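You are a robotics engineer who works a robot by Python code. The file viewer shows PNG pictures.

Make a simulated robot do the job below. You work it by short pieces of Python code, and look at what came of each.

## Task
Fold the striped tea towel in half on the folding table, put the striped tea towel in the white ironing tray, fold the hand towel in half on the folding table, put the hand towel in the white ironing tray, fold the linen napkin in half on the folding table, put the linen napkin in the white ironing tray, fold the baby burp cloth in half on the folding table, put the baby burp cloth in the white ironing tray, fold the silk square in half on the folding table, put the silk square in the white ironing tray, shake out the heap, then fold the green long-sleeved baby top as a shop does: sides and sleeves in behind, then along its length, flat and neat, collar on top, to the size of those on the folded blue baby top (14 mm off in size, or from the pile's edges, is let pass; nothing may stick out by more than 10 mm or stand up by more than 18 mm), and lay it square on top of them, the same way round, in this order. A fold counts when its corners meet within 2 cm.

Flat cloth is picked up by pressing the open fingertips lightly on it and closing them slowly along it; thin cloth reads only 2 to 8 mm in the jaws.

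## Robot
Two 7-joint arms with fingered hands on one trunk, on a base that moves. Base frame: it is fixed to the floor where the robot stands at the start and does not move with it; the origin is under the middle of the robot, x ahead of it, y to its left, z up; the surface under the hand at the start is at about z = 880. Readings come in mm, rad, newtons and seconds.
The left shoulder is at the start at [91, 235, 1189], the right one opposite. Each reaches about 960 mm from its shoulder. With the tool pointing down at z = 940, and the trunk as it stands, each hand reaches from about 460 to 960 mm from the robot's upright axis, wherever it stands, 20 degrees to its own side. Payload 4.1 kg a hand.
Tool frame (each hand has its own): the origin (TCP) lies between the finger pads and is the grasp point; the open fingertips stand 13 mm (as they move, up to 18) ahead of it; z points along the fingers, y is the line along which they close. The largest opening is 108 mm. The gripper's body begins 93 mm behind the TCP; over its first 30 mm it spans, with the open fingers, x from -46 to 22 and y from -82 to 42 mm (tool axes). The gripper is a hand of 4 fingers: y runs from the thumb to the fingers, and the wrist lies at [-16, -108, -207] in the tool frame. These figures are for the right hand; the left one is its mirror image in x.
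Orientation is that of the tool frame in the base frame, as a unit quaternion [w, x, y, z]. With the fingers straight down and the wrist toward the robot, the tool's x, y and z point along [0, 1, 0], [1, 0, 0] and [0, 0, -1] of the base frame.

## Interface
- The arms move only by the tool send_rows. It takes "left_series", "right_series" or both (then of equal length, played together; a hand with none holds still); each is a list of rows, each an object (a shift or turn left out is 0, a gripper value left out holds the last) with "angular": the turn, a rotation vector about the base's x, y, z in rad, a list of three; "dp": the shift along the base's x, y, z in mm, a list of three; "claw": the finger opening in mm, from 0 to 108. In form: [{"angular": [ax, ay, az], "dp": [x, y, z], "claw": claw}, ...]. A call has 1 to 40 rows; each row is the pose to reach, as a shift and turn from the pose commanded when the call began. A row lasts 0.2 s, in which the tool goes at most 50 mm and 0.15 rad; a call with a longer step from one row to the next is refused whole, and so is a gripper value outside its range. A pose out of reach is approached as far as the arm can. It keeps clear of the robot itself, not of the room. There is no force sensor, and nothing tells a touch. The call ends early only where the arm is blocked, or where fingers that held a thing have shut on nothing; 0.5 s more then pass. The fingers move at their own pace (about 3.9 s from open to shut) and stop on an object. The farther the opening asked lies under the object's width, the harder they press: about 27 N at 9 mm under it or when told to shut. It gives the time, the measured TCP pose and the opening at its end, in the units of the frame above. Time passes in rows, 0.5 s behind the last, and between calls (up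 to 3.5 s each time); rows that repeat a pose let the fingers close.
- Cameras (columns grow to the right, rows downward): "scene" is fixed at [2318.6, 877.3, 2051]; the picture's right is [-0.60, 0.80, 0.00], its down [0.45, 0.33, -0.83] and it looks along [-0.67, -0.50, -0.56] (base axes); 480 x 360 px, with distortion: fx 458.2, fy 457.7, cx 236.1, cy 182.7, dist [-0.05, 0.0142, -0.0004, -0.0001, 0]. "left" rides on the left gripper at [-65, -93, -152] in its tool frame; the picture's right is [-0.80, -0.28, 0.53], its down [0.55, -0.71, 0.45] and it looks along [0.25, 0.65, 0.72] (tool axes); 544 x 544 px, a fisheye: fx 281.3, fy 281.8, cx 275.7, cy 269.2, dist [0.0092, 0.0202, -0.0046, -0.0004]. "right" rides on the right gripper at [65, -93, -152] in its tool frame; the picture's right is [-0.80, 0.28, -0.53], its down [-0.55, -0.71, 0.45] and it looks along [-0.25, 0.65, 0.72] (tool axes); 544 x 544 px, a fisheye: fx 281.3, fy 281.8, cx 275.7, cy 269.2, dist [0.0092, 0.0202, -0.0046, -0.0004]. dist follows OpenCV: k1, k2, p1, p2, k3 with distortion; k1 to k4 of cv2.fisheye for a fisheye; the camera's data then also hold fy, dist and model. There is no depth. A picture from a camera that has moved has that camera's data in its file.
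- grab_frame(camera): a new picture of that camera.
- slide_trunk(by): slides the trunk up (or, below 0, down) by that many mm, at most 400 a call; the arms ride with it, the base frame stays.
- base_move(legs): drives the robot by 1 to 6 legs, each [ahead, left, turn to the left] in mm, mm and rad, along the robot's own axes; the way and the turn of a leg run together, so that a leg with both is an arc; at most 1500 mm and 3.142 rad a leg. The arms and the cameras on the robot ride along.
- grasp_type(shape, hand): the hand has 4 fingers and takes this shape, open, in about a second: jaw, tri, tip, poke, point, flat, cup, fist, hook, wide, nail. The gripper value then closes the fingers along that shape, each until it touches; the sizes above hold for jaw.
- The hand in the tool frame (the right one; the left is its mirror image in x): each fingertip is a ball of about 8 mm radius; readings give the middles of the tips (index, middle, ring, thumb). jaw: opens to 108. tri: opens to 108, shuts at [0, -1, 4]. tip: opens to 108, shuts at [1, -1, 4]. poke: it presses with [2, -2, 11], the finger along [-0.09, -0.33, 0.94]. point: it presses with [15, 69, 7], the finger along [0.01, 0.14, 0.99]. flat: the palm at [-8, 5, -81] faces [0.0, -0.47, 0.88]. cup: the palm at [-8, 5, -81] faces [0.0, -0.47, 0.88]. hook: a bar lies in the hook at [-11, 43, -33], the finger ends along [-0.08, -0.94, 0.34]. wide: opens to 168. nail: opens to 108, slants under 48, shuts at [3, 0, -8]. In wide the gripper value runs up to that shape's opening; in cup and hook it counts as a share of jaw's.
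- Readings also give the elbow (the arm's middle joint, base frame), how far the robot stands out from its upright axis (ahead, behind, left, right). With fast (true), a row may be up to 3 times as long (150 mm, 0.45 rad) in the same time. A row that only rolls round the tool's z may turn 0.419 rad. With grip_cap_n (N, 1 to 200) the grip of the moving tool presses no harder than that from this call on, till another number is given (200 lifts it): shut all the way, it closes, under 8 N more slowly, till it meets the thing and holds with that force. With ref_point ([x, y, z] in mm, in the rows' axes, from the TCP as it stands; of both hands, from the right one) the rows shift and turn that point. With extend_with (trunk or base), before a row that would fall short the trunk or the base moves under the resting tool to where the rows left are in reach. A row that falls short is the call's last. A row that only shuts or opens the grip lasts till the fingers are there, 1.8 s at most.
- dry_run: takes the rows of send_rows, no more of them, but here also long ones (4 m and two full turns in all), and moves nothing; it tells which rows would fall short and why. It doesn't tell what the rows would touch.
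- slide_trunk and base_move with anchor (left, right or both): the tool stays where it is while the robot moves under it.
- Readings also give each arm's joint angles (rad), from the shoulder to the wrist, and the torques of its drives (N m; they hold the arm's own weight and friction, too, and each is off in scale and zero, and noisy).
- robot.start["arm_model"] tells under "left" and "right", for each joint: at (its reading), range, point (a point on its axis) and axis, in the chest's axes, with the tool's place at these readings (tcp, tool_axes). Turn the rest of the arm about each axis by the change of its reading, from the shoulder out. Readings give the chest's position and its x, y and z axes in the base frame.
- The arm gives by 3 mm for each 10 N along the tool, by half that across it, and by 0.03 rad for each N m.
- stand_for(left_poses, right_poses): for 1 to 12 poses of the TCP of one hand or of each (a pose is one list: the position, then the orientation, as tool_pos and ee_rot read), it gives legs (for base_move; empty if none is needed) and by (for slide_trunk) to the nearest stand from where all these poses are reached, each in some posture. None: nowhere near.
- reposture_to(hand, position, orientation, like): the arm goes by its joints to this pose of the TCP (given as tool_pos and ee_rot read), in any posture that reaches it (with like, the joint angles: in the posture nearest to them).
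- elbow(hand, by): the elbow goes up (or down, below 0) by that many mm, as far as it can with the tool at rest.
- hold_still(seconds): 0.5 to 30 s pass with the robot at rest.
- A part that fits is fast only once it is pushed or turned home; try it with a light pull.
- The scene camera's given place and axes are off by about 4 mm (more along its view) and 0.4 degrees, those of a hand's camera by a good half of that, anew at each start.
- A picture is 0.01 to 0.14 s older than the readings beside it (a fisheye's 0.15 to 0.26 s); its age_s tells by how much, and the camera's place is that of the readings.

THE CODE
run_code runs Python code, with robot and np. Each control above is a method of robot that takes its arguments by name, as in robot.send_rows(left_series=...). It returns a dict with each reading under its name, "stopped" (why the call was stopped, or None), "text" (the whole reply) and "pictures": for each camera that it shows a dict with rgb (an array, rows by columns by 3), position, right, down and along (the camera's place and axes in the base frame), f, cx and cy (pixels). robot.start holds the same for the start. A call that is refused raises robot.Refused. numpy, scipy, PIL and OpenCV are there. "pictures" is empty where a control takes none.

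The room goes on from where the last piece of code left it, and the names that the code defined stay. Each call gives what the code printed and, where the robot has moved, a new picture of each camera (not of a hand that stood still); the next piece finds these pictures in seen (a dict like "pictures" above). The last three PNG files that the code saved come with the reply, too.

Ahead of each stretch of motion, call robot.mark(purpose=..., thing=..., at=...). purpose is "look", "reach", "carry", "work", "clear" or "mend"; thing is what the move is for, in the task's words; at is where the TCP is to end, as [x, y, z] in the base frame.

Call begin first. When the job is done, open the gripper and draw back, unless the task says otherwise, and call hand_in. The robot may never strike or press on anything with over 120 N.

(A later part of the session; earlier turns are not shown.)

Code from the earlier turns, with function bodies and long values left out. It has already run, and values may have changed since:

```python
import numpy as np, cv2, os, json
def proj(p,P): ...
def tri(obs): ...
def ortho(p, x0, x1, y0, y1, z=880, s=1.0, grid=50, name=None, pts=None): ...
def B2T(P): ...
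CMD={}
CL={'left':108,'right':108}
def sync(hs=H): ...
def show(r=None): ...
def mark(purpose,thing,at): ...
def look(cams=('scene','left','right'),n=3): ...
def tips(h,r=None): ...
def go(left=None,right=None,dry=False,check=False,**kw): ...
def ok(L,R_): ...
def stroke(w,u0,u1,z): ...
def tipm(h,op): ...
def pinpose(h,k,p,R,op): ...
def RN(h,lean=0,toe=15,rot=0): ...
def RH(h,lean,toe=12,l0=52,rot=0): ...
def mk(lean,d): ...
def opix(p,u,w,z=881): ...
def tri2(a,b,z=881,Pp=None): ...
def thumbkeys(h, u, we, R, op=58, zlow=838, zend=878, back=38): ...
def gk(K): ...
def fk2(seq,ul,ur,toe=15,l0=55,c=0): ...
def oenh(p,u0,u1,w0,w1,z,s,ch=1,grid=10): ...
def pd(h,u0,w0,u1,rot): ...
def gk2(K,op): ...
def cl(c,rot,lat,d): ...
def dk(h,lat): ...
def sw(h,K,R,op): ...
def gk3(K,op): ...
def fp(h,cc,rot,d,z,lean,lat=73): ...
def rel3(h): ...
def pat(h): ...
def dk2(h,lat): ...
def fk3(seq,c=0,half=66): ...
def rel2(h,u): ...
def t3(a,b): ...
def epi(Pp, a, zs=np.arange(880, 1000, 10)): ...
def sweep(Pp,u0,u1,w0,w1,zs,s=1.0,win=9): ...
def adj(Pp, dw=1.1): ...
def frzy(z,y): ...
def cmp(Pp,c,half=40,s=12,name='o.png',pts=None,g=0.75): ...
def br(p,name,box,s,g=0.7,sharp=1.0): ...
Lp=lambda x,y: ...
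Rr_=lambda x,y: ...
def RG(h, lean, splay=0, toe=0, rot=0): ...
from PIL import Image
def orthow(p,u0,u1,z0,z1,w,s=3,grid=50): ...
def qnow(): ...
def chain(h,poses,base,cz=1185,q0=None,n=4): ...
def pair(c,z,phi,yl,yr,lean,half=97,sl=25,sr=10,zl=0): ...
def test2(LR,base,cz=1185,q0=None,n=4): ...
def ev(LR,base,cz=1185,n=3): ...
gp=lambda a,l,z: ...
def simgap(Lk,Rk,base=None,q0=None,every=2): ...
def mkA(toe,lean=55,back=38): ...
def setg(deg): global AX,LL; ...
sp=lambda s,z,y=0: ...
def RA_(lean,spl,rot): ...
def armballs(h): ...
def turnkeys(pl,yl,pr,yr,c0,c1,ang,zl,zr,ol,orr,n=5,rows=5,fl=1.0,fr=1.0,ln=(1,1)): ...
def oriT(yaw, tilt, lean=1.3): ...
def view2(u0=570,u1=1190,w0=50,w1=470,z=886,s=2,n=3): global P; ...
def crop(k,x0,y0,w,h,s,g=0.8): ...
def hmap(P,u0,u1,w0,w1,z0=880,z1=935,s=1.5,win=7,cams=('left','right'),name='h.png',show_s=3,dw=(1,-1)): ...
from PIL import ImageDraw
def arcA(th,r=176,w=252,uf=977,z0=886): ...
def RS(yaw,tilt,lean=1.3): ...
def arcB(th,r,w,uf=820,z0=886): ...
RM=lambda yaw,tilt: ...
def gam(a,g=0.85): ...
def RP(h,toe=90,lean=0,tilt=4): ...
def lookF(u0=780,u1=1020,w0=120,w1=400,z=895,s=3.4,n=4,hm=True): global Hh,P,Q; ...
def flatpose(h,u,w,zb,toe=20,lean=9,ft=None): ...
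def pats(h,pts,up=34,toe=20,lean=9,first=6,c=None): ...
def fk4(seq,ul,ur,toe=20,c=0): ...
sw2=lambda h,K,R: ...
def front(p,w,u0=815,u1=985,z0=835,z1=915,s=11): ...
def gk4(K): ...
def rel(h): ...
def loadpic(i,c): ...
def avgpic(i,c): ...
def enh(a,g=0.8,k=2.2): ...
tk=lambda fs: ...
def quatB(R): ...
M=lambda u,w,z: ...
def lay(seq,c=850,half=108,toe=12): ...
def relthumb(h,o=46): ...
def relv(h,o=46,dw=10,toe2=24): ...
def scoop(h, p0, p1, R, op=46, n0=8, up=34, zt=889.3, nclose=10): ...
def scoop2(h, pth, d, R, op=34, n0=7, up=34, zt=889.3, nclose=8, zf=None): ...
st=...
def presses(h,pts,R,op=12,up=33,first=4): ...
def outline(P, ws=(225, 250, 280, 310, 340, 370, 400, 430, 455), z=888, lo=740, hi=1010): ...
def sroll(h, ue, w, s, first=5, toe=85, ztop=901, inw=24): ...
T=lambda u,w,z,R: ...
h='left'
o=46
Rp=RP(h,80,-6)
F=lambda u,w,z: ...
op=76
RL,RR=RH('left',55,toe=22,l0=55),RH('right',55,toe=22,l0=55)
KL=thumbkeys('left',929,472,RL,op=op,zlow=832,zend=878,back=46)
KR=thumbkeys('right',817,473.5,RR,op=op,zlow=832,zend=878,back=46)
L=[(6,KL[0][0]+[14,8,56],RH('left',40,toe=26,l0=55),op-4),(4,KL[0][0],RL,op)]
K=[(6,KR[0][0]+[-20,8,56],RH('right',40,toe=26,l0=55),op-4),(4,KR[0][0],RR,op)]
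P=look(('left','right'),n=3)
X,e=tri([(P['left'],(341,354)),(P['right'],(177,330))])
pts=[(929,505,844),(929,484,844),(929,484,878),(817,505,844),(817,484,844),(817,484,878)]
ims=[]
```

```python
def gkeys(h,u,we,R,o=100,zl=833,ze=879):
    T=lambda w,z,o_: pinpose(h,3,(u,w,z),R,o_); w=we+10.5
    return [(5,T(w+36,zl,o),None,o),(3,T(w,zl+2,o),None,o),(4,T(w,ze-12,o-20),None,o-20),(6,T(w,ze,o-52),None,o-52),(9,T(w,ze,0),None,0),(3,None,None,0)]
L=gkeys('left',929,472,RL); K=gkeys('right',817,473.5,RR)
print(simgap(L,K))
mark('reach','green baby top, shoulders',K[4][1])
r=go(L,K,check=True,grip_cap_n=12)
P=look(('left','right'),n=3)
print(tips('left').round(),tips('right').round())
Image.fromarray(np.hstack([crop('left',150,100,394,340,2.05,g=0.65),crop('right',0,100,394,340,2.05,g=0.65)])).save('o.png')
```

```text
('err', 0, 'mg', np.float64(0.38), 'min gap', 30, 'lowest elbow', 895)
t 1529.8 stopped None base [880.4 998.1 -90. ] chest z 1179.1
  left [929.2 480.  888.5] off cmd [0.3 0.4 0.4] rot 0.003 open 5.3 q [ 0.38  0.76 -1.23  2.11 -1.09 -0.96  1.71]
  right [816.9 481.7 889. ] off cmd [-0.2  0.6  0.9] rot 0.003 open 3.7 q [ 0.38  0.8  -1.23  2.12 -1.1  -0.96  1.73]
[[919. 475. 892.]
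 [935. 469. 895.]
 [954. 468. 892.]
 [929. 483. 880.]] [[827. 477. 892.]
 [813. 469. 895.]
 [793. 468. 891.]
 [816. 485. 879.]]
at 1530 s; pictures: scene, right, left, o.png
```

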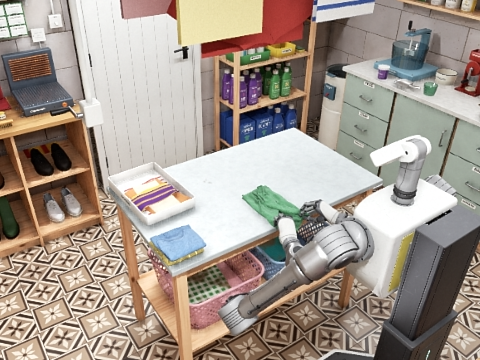

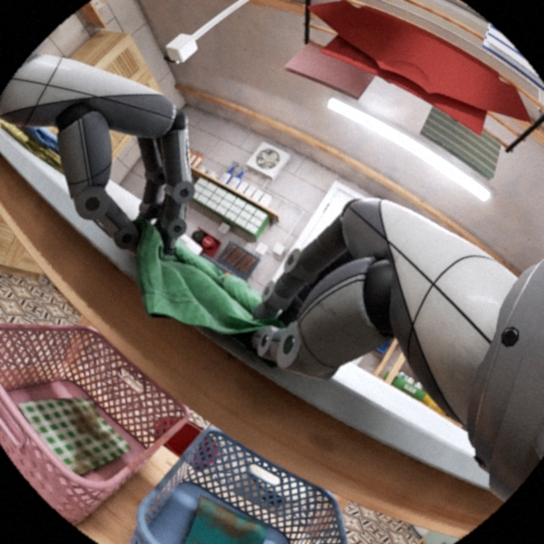

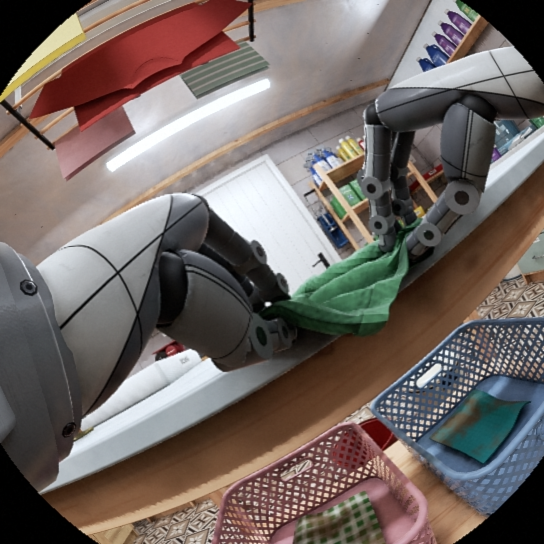

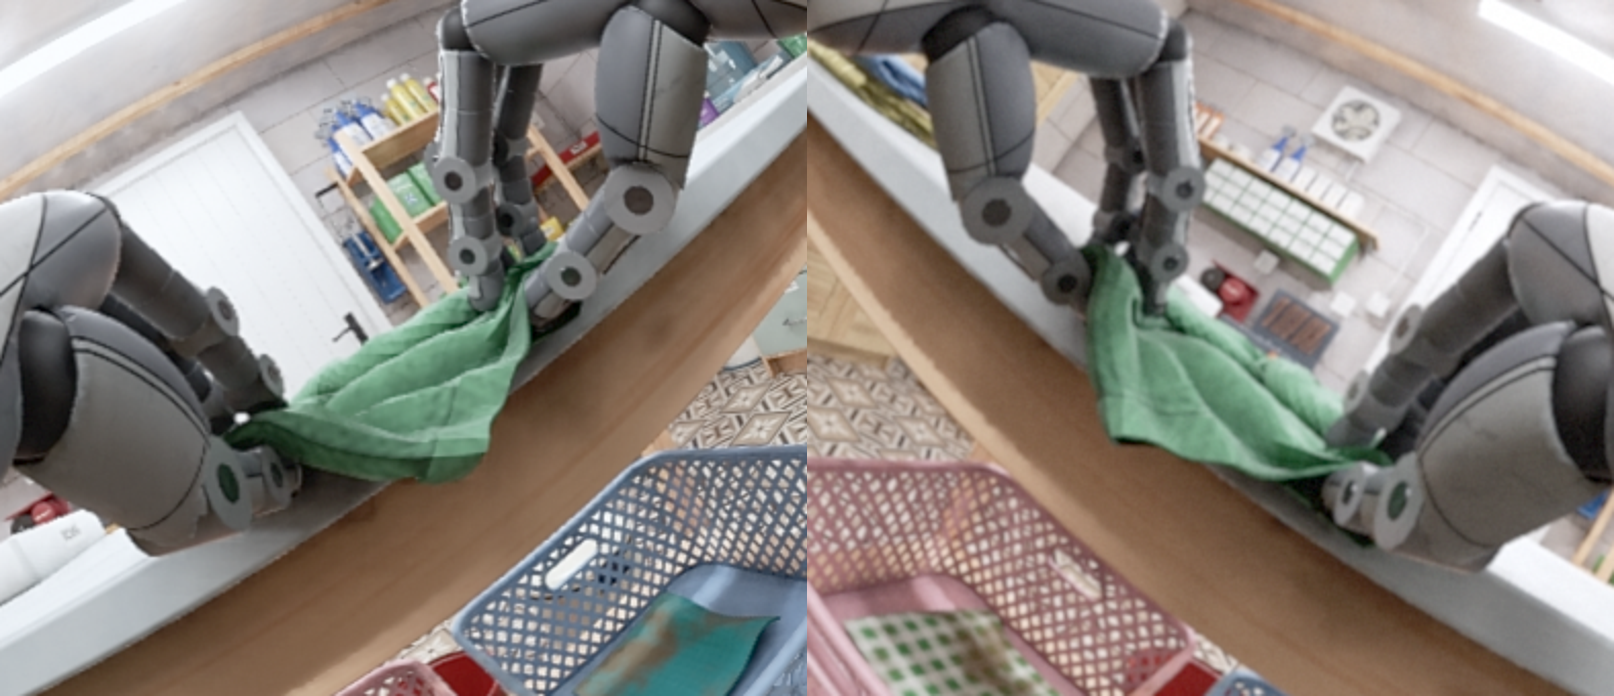

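```python
def fk5(seq,toe=22):
    return [(n,(ul,w+dw,z),RH('left',l,toe=toe,l0=55),0) for n,w,z,l,ul,ur,dw in seq],[(n,(ur,w-dw,z),RH('right',l,toe=toe,l0=55),0) for n,w,z,l,ul,ur,dw in seq]
S1=[(3,472,915,48,929,818,0),(3,451,952,35,929,820,0),(3,416,975,20,930,822,1),(3,378,977,4,930,824,1),(3,343,968,-10,931,825,2)]
S2=[(4,312,952,-24,931,826,3),(4,283,945,-30,933,825,3),(3,270,935,-32,935,823,3)]
L,K=fk5(S1+S2); print(simgap(L,K),ok(L,K))
L,K=fk5(S1)
mark('work','green baby top, fold along its length',K[-1][1])
r=go(L,K,check=True)
P=look(('left','right','scene'),n=3)
Image.fromarray(np.hstack([P['left']['rgb'],P['right']['rgb']])).resize((1632,816),Image.BICUBIC).save('o.png')
```

```text
('err', 0, 'mg', np.float64(0.13), 'min gap', 58, 'lowest elbow', 912) OK
t 1533.3 stopped None base [880.4 998.1 -90. ] chest z 1177.9
  left [930.9 344.8 968.2] off cmd [-0.1 -0.2  0.2] rot 0.005 open 1.0 q [ 1.11  0.84 -1.    1.96  1.07 -1.2   1.24]
  right [825.6 341.2 968.3] off cmd [0.6 0.2 0.3] rot 0.003 open 0.0 q [ 1.14  0.84 -1.03  1.95  1.08 -1.18  1.25]
at 1533 s; pictures: scene, right, left, o.png
```

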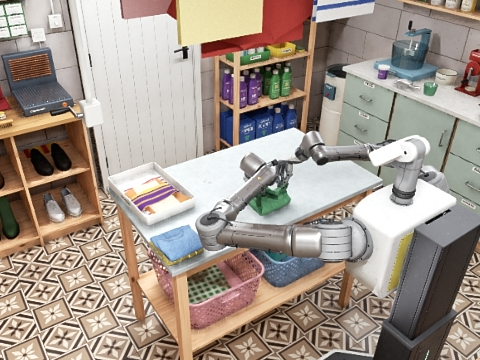

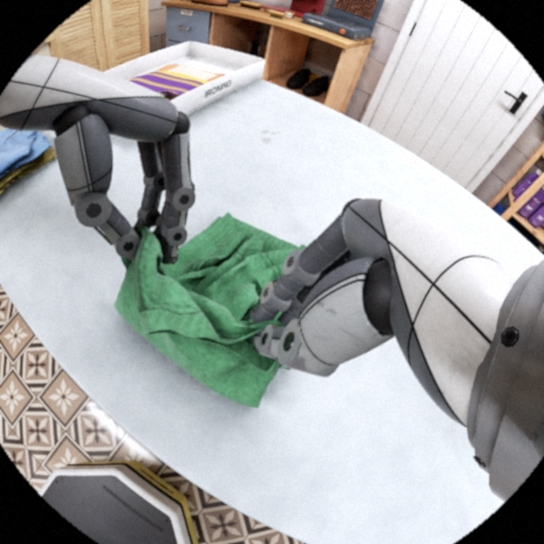

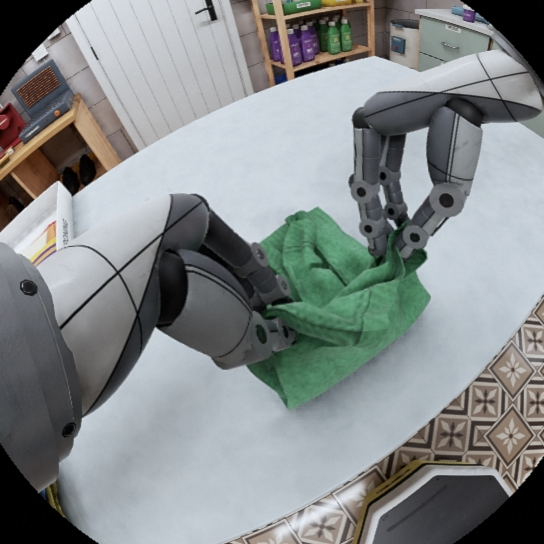

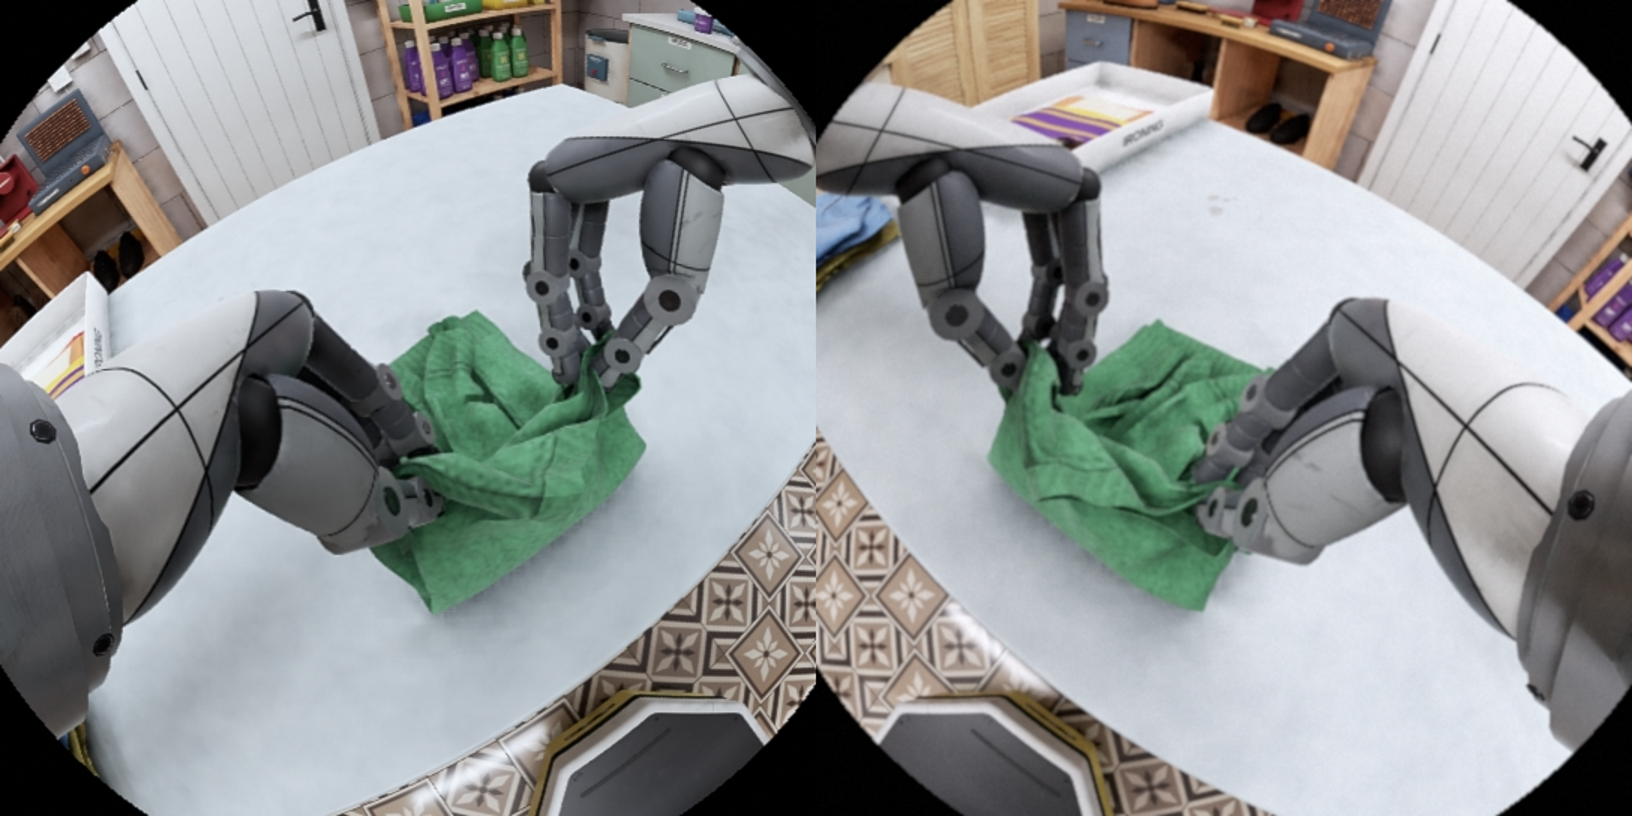

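```python
Image.fromarray(gam(np.hstack([ortho(P[k],770,990,180,440,888,3.0,grid=20) for k in('left','right')]))).save('a.png')
Image.fromarray(np.hstack([crop('left',230,190,220,230,3.6),crop('right',100,190,220,230,3.6)])).save('o.png')
```

```text
at 1533 s; pictures: a.png, o.png
```

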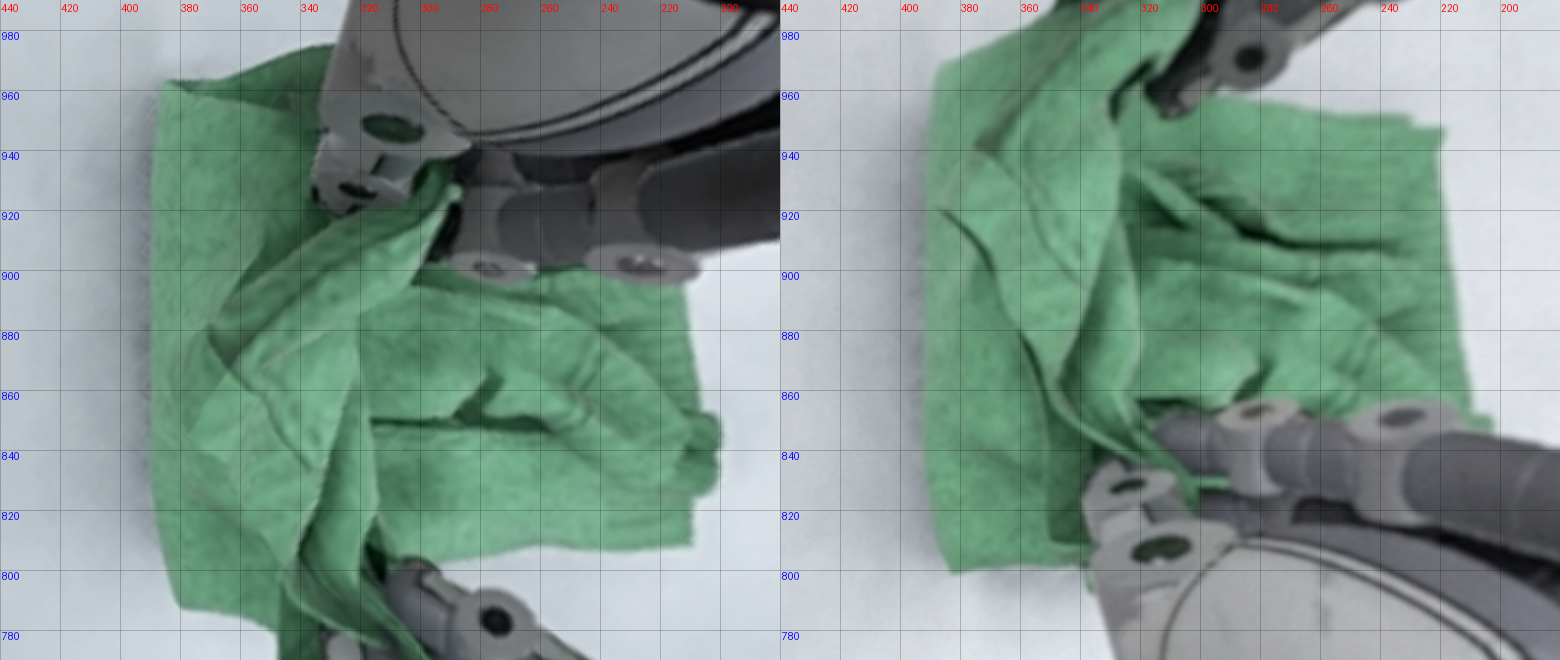

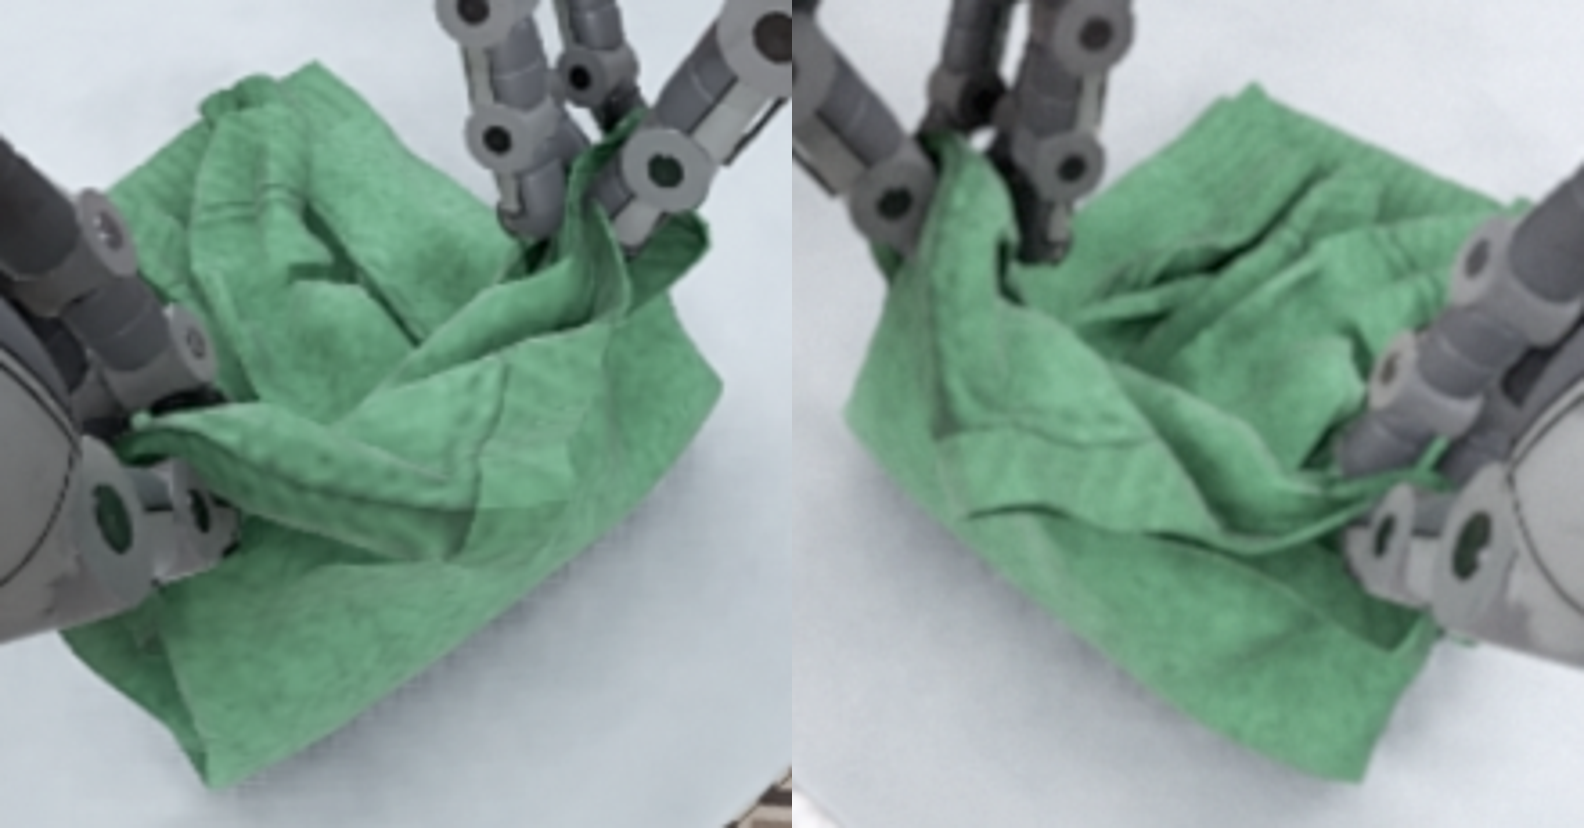

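```python
S2=[(4,312,953,-24,931,825,3),(4,283,946,-30,934,823,3),(3,268,937,-32,938,820,3)]
L,K=fk5(S2)
mark('work','green baby top, fold along its length',K[-1][1])
r=go(L,K,check=True)
P=look(('left','right','scene'),n=4)
Image.fromarray(gam(np.hstack([ortho(P[k],770,990,180,440,900,3.0,grid=20) for k in('left','right')]))).save('a.png')
Image.fromarray(np.hstack([crop('left',210,190,280,300,2.9),crop('right',54,190,280,300,2.9)])).save('o.png')
```

```text
t 1536.1 stopped None base [880.4 998.1 -90. ] chest z 1179.1
  left [938.2 270.5 937. ] off cmd [ 0.2 -0.5  0. ] rot 0.006 open 1.1 q [ 1.26  0.61 -0.99  1.29  1.51 -1.35  0.85]
  right [820.3 264.8 936.6] off cmd [ 0.3 -0.2 -0.4] rot 0.004 open 0.0 q [ 1.29  0.6  -1.03  1.24  1.55 -1.32  0.82]
at 1536 s; pictures: scene, right, left, a.png, o.png
```

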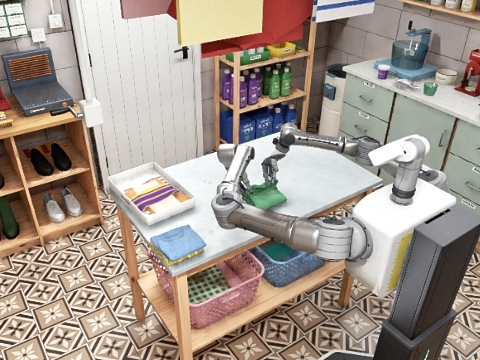

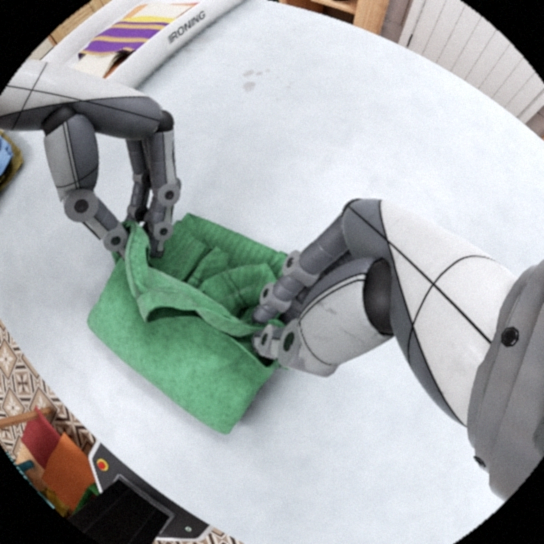

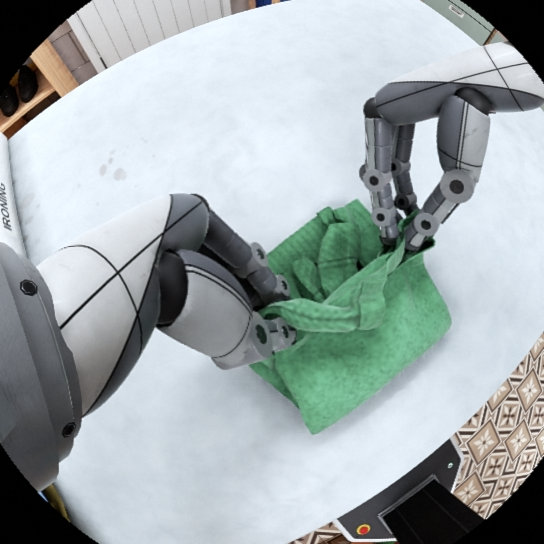

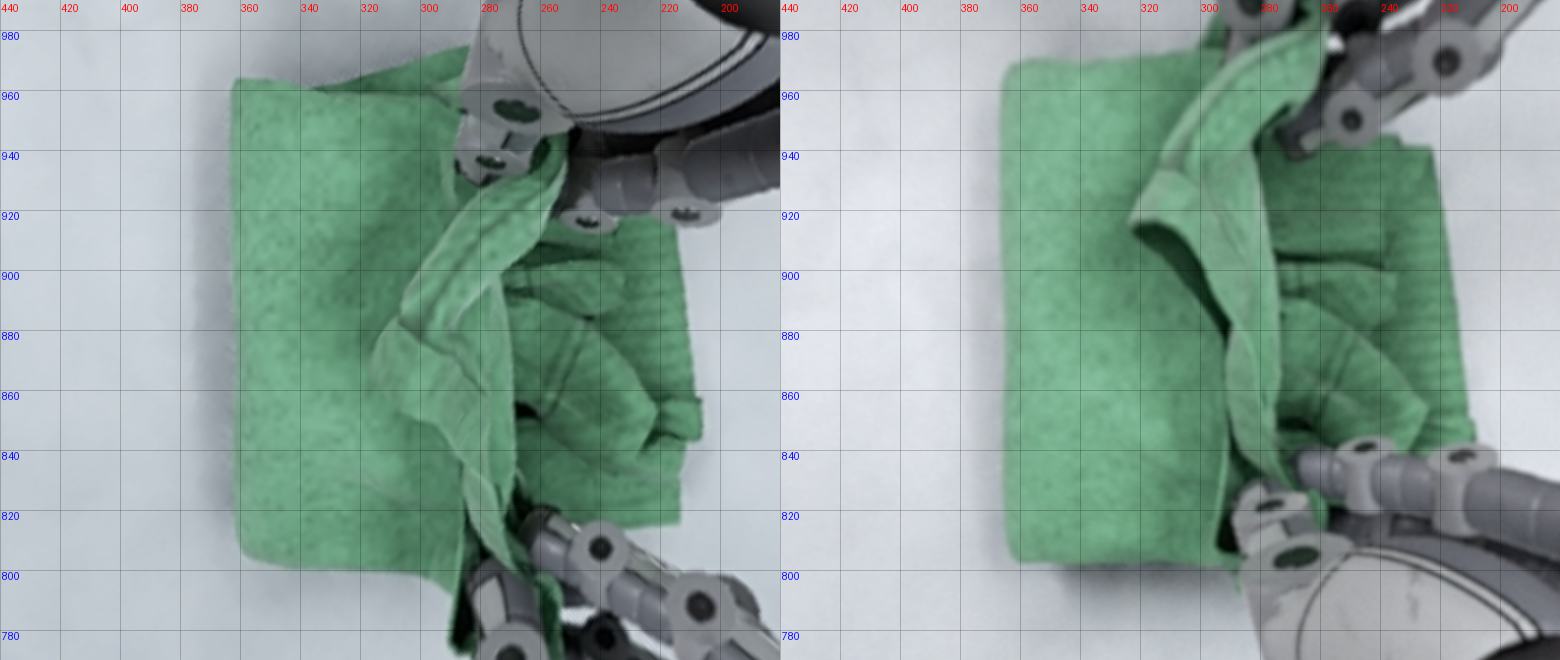

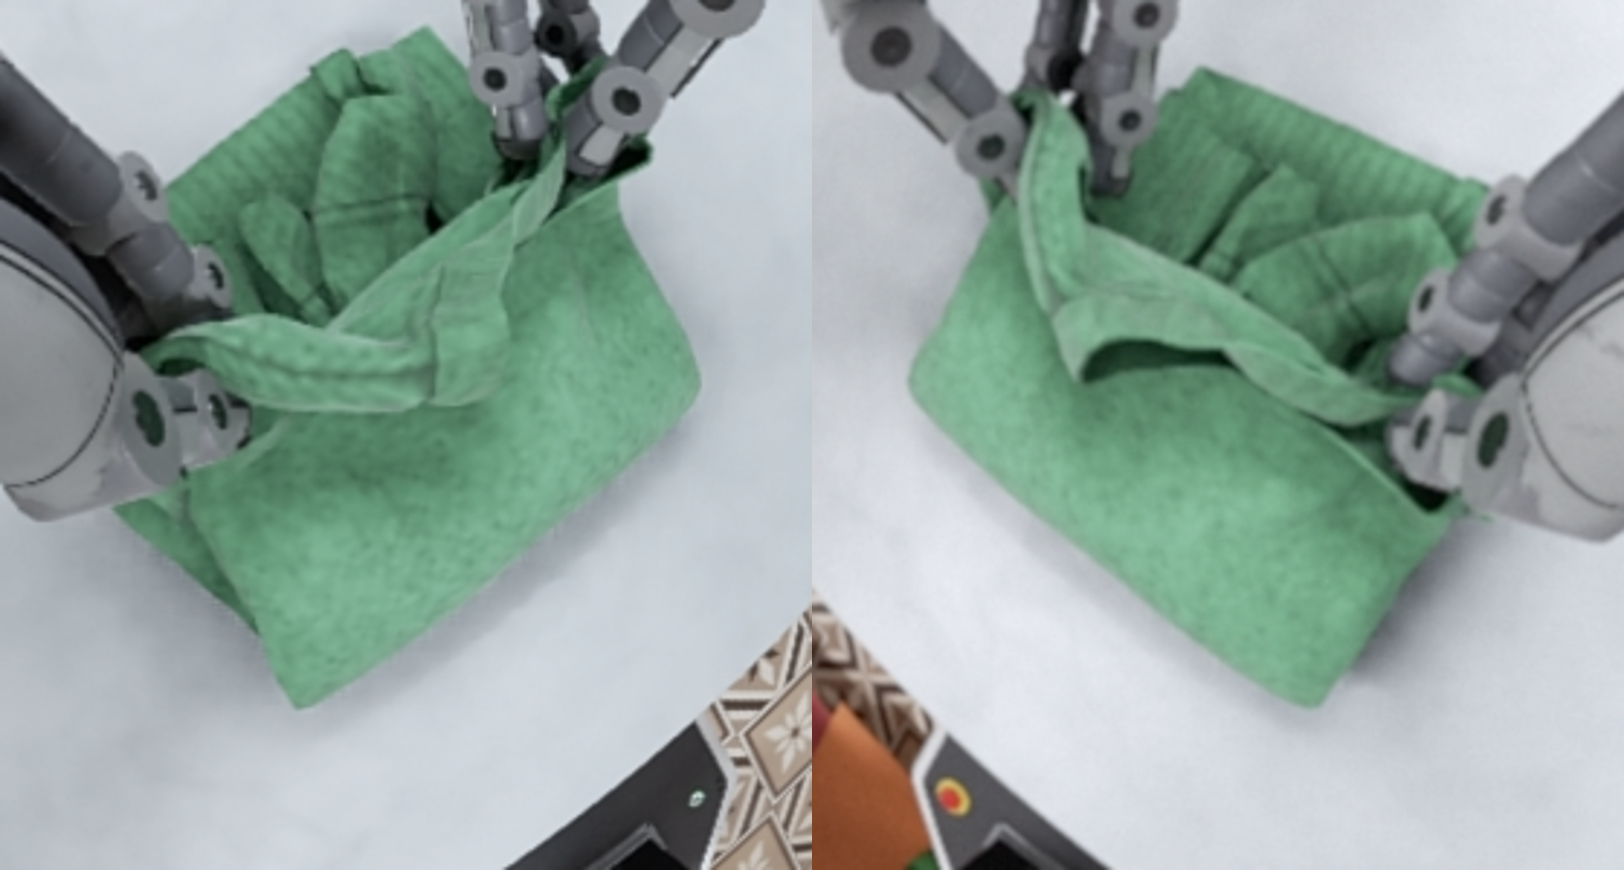

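```python
def rel2(h,du=0):
    t=tips(h); R0=CMD[h][1]; o=46; u=t[3][0]; Rf=lambda l: RH(h,l,toe=22,l0=55)
    m=CMD[h][0]+R0@tipm(h,2)[1]; s=1 if h=='left' else -1
    return [(8,pinpose(h,1,m+[0,-3,-1],R0,o),R0,o),(1,None,None,o),(4,pinpose(h,3,(u+du*.3,288,943),Rf(-14),o),Rf(-14),o),(4,pinpose(h,3,(u+du,262,926),Rf(3),o),Rf(3),o),(3,pinpose(h,3,(u+du,255,907),Rf(8),o),Rf(8),o),(1,None,None,o),(3,pinpose(h,3,(u+du,256,948),Rf(8),o),None,o-6),(5,(880+s*125,250,1000),RN(h,3,56),24)]
L,K=rel2('left',-8),rel2('right',2)
print(simgap(L,K))
mark('clear','green baby top',K[-1][1])
r=go(L,K,check=True)
P=look(('left','right','scene'),n=5)
Image.fromarray(gam(np.hstack([ortho(P[k],770,990,170,410,912,3.3,grid=20) for k in('left','right')]))).save('a.png')
cmp(P,(880,285,905),half=90,s=4.6,name='o.png')
```

```text
('err', 0, 'mg', np.float64(0.65), 'min gap', 46, 'lowest elbow', 1065)
t 1543.7 stopped None base [880.4 998.1 -90. ] chest z 1178.7
  left [1004.8  250.  1000.7] off cmd [-0.2  0.   0.7] rot 0.002 open 25.0 q [ 1.29  0.9  -1.07  1.59  1.55 -0.97 -0.06]
  right [ 755.1  250.1 1000.4] off cmd [0.1 0.1 0.4] rot 0.005 open 25.8 q [ 1.31  0.9  -1.11  1.59  1.57 -0.94 -0.05]
at 1544 s; pictures: scene, right, left, a.png, o.png
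```

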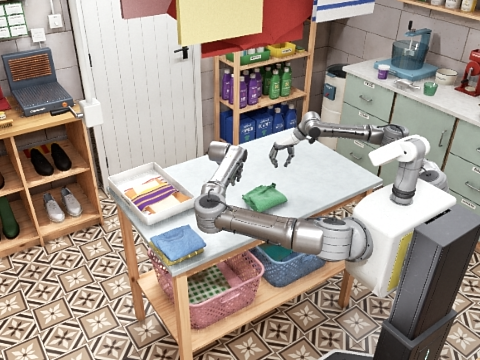

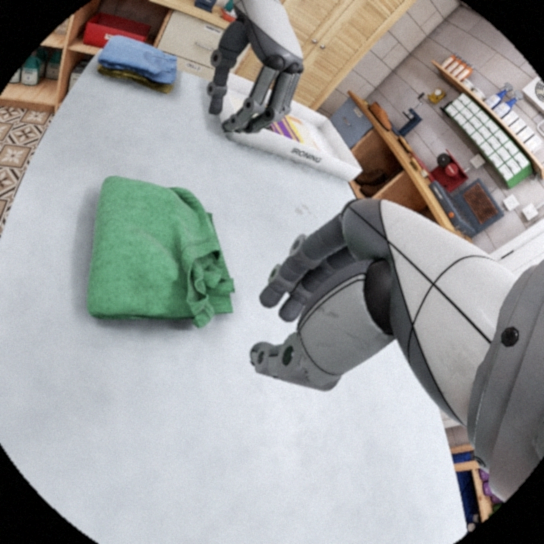

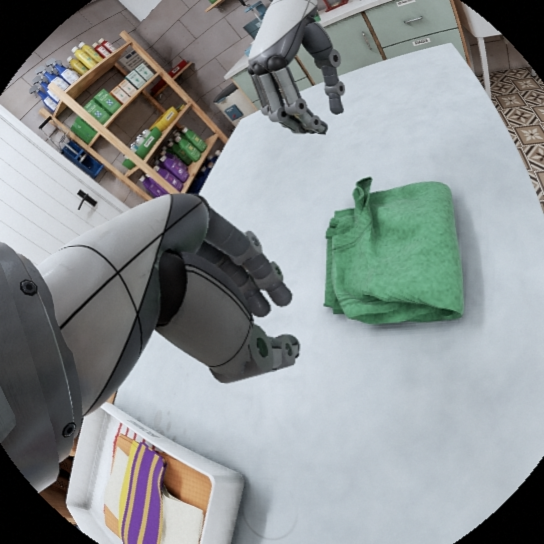

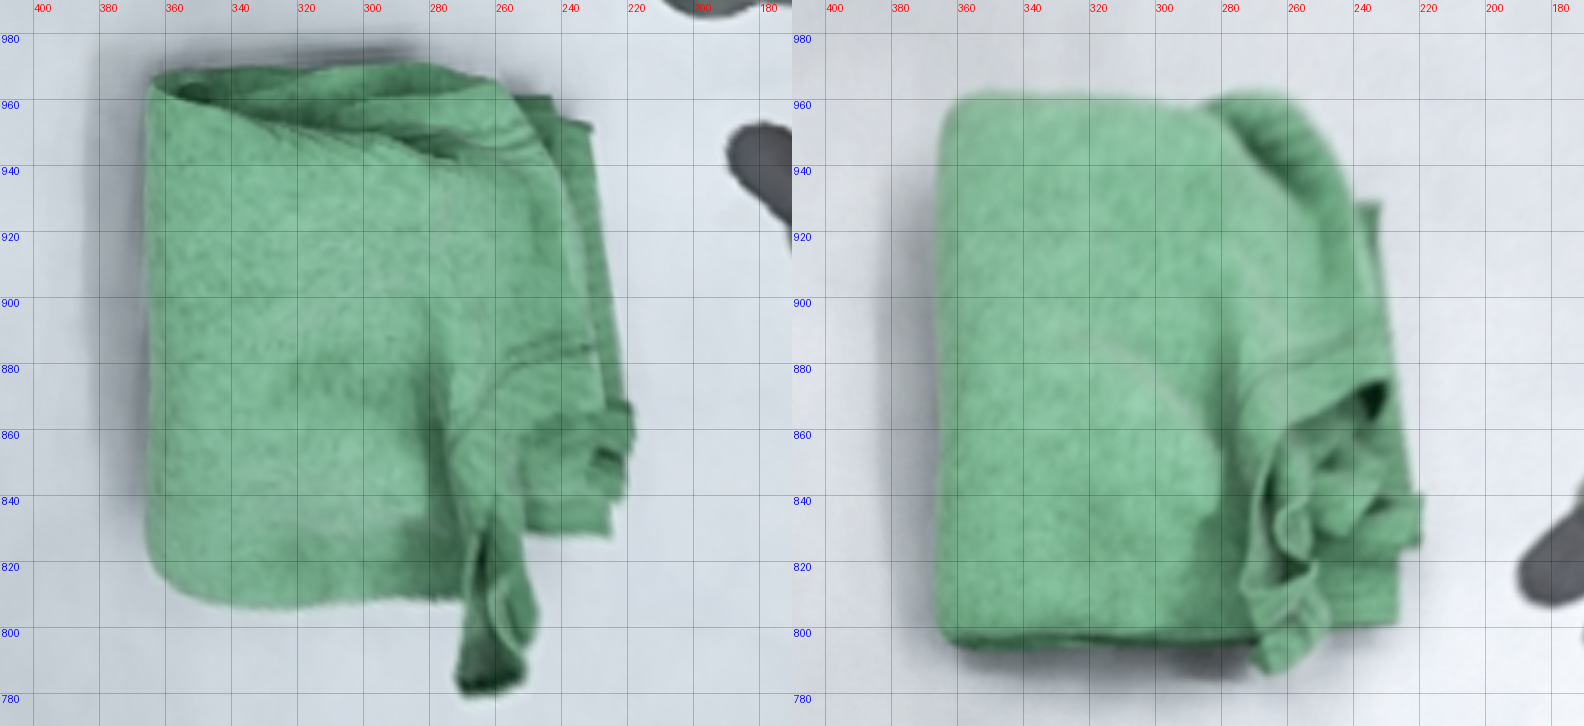

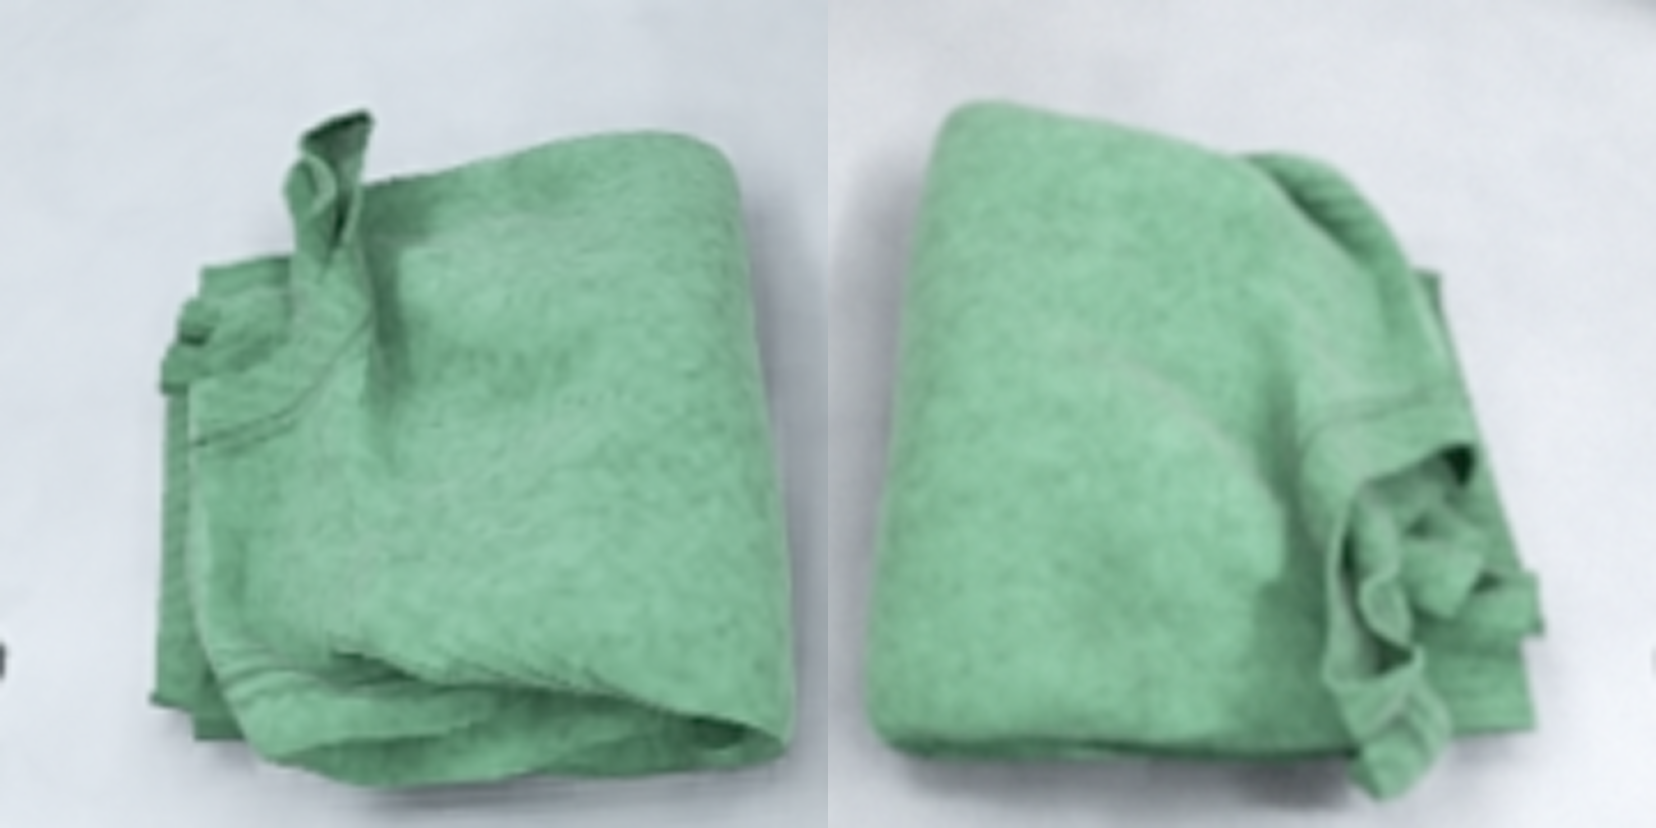

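```python
PF1=P
Hh,Q=hmap(P,780,980,200,380,z0=885,z1=945,show_s=5)
O=outline(P,ws=(225,245,265,285,305,325,345,360),z=900)
cmp(P,(825,255,915),half=42,s=9.8,name='o.png')
```

```text
w    [225 245 265 285 305 325 345 360]
-u   [806. 800. 792. 798. 798. 798. 797. 798.]
+u   [946. 956. 964. 968. 966. 966. 965. 964.]
wide [141. 156. 172. 170. 168. 168. 168. 165.]
at 1544 s; pictures: h.png, o.png
```

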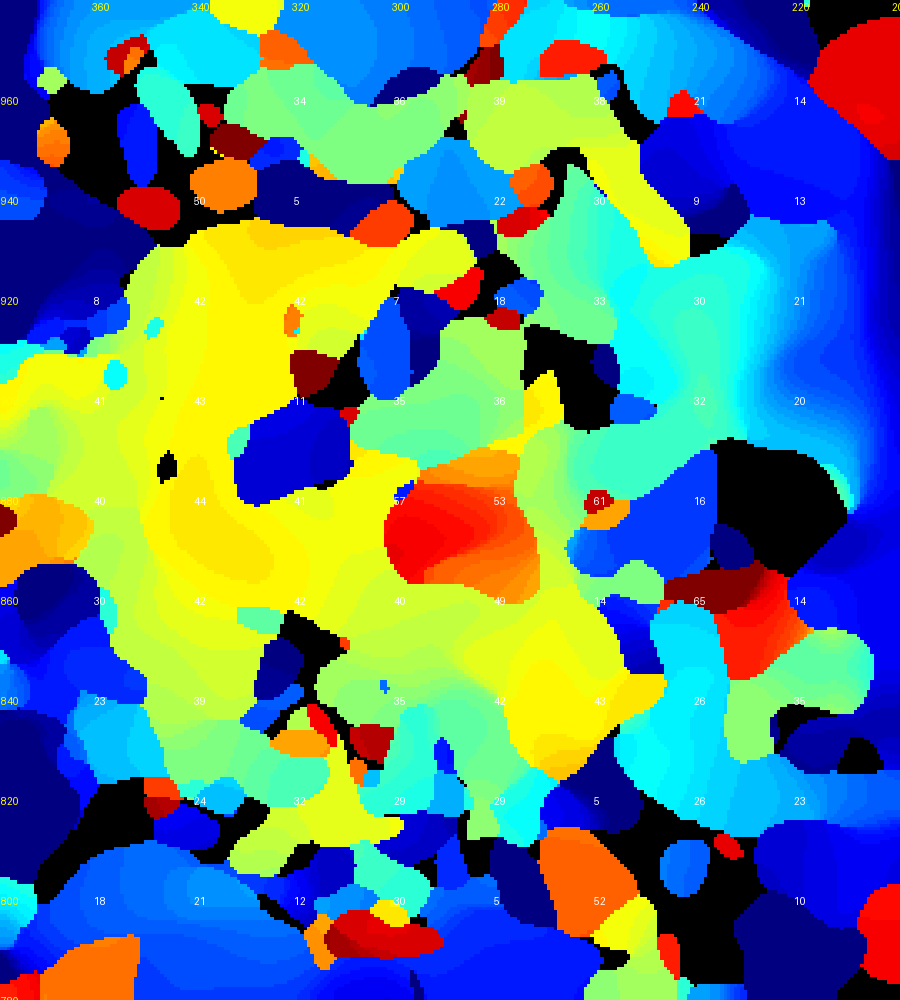

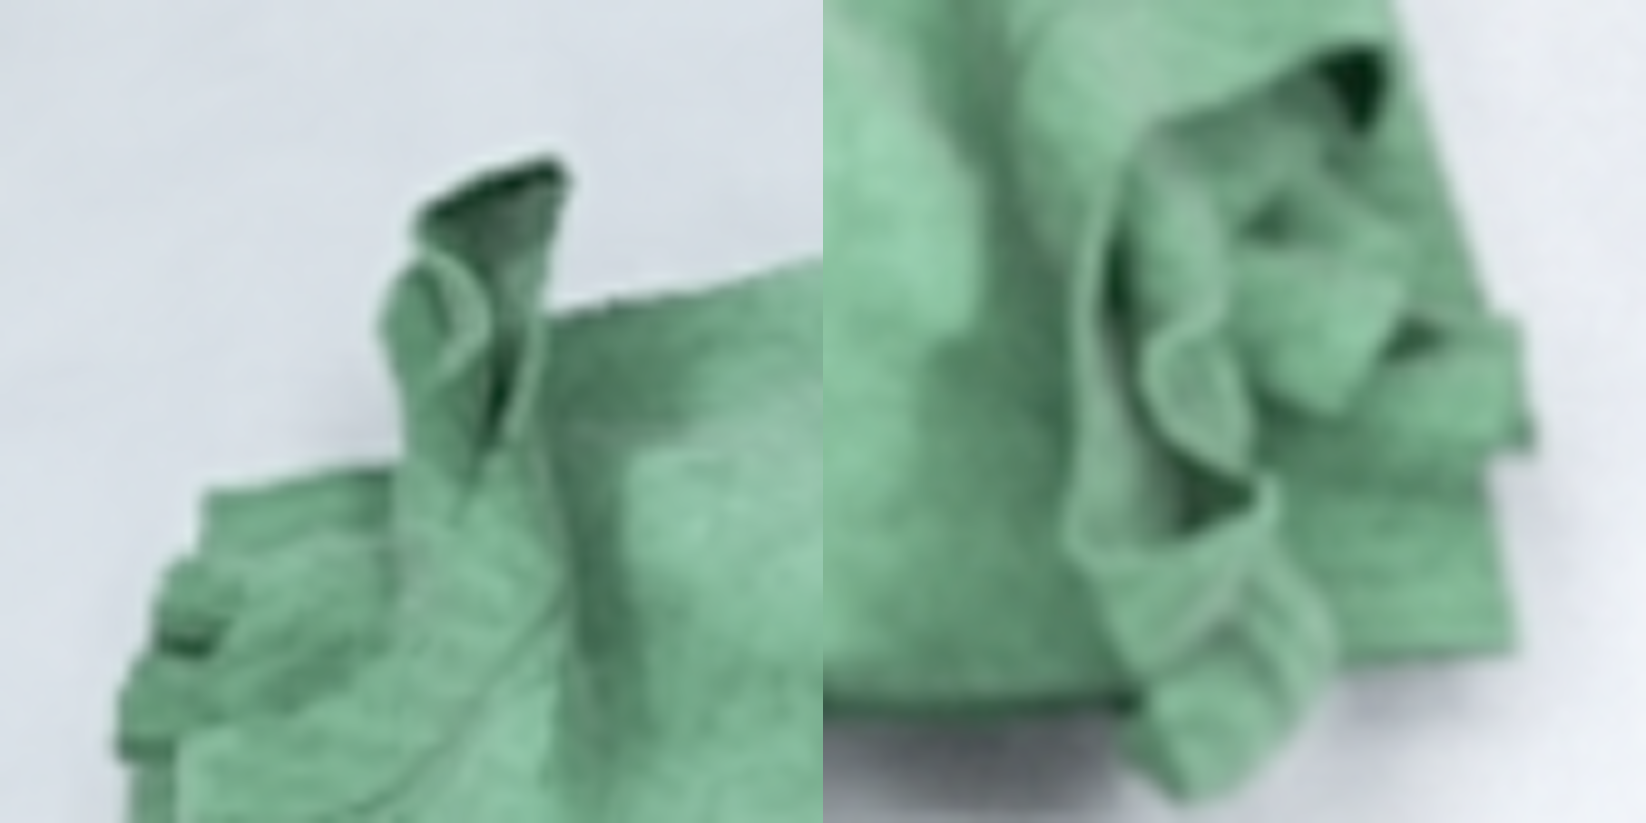

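```python
sync()
show(st) if False else None
print(CMD, CL)
import inspect
```

```text
{'left': (array([1004.78346733,  250.04382371, 1000.7       ]), array([[ 5.57253474e-01, -8.29185246e-01, -4.38222974e-02],
       [-8.30342439e-01, -5.56476104e-01, -2.94241389e-02],
       [ 1.20005040e-05,  5.27842169e-02, -9.98605941e-01]])), 'right': (array([ 755.05816653,  250.10814693, 1000.4       ]), array([[ 5.59926742e-01,  8.27209951e-01,  4.69653094e-02],
       [ 8.28542069e-01, -5.59006742e-01, -3.20858503e-02],
       [-2.87810045e-04,  5.68784602e-02, -9.98381068e-01]]))} {'left': 24.0, 'right': 24.0}
at 1544 s; pictures: none, as the robot has not moved
```

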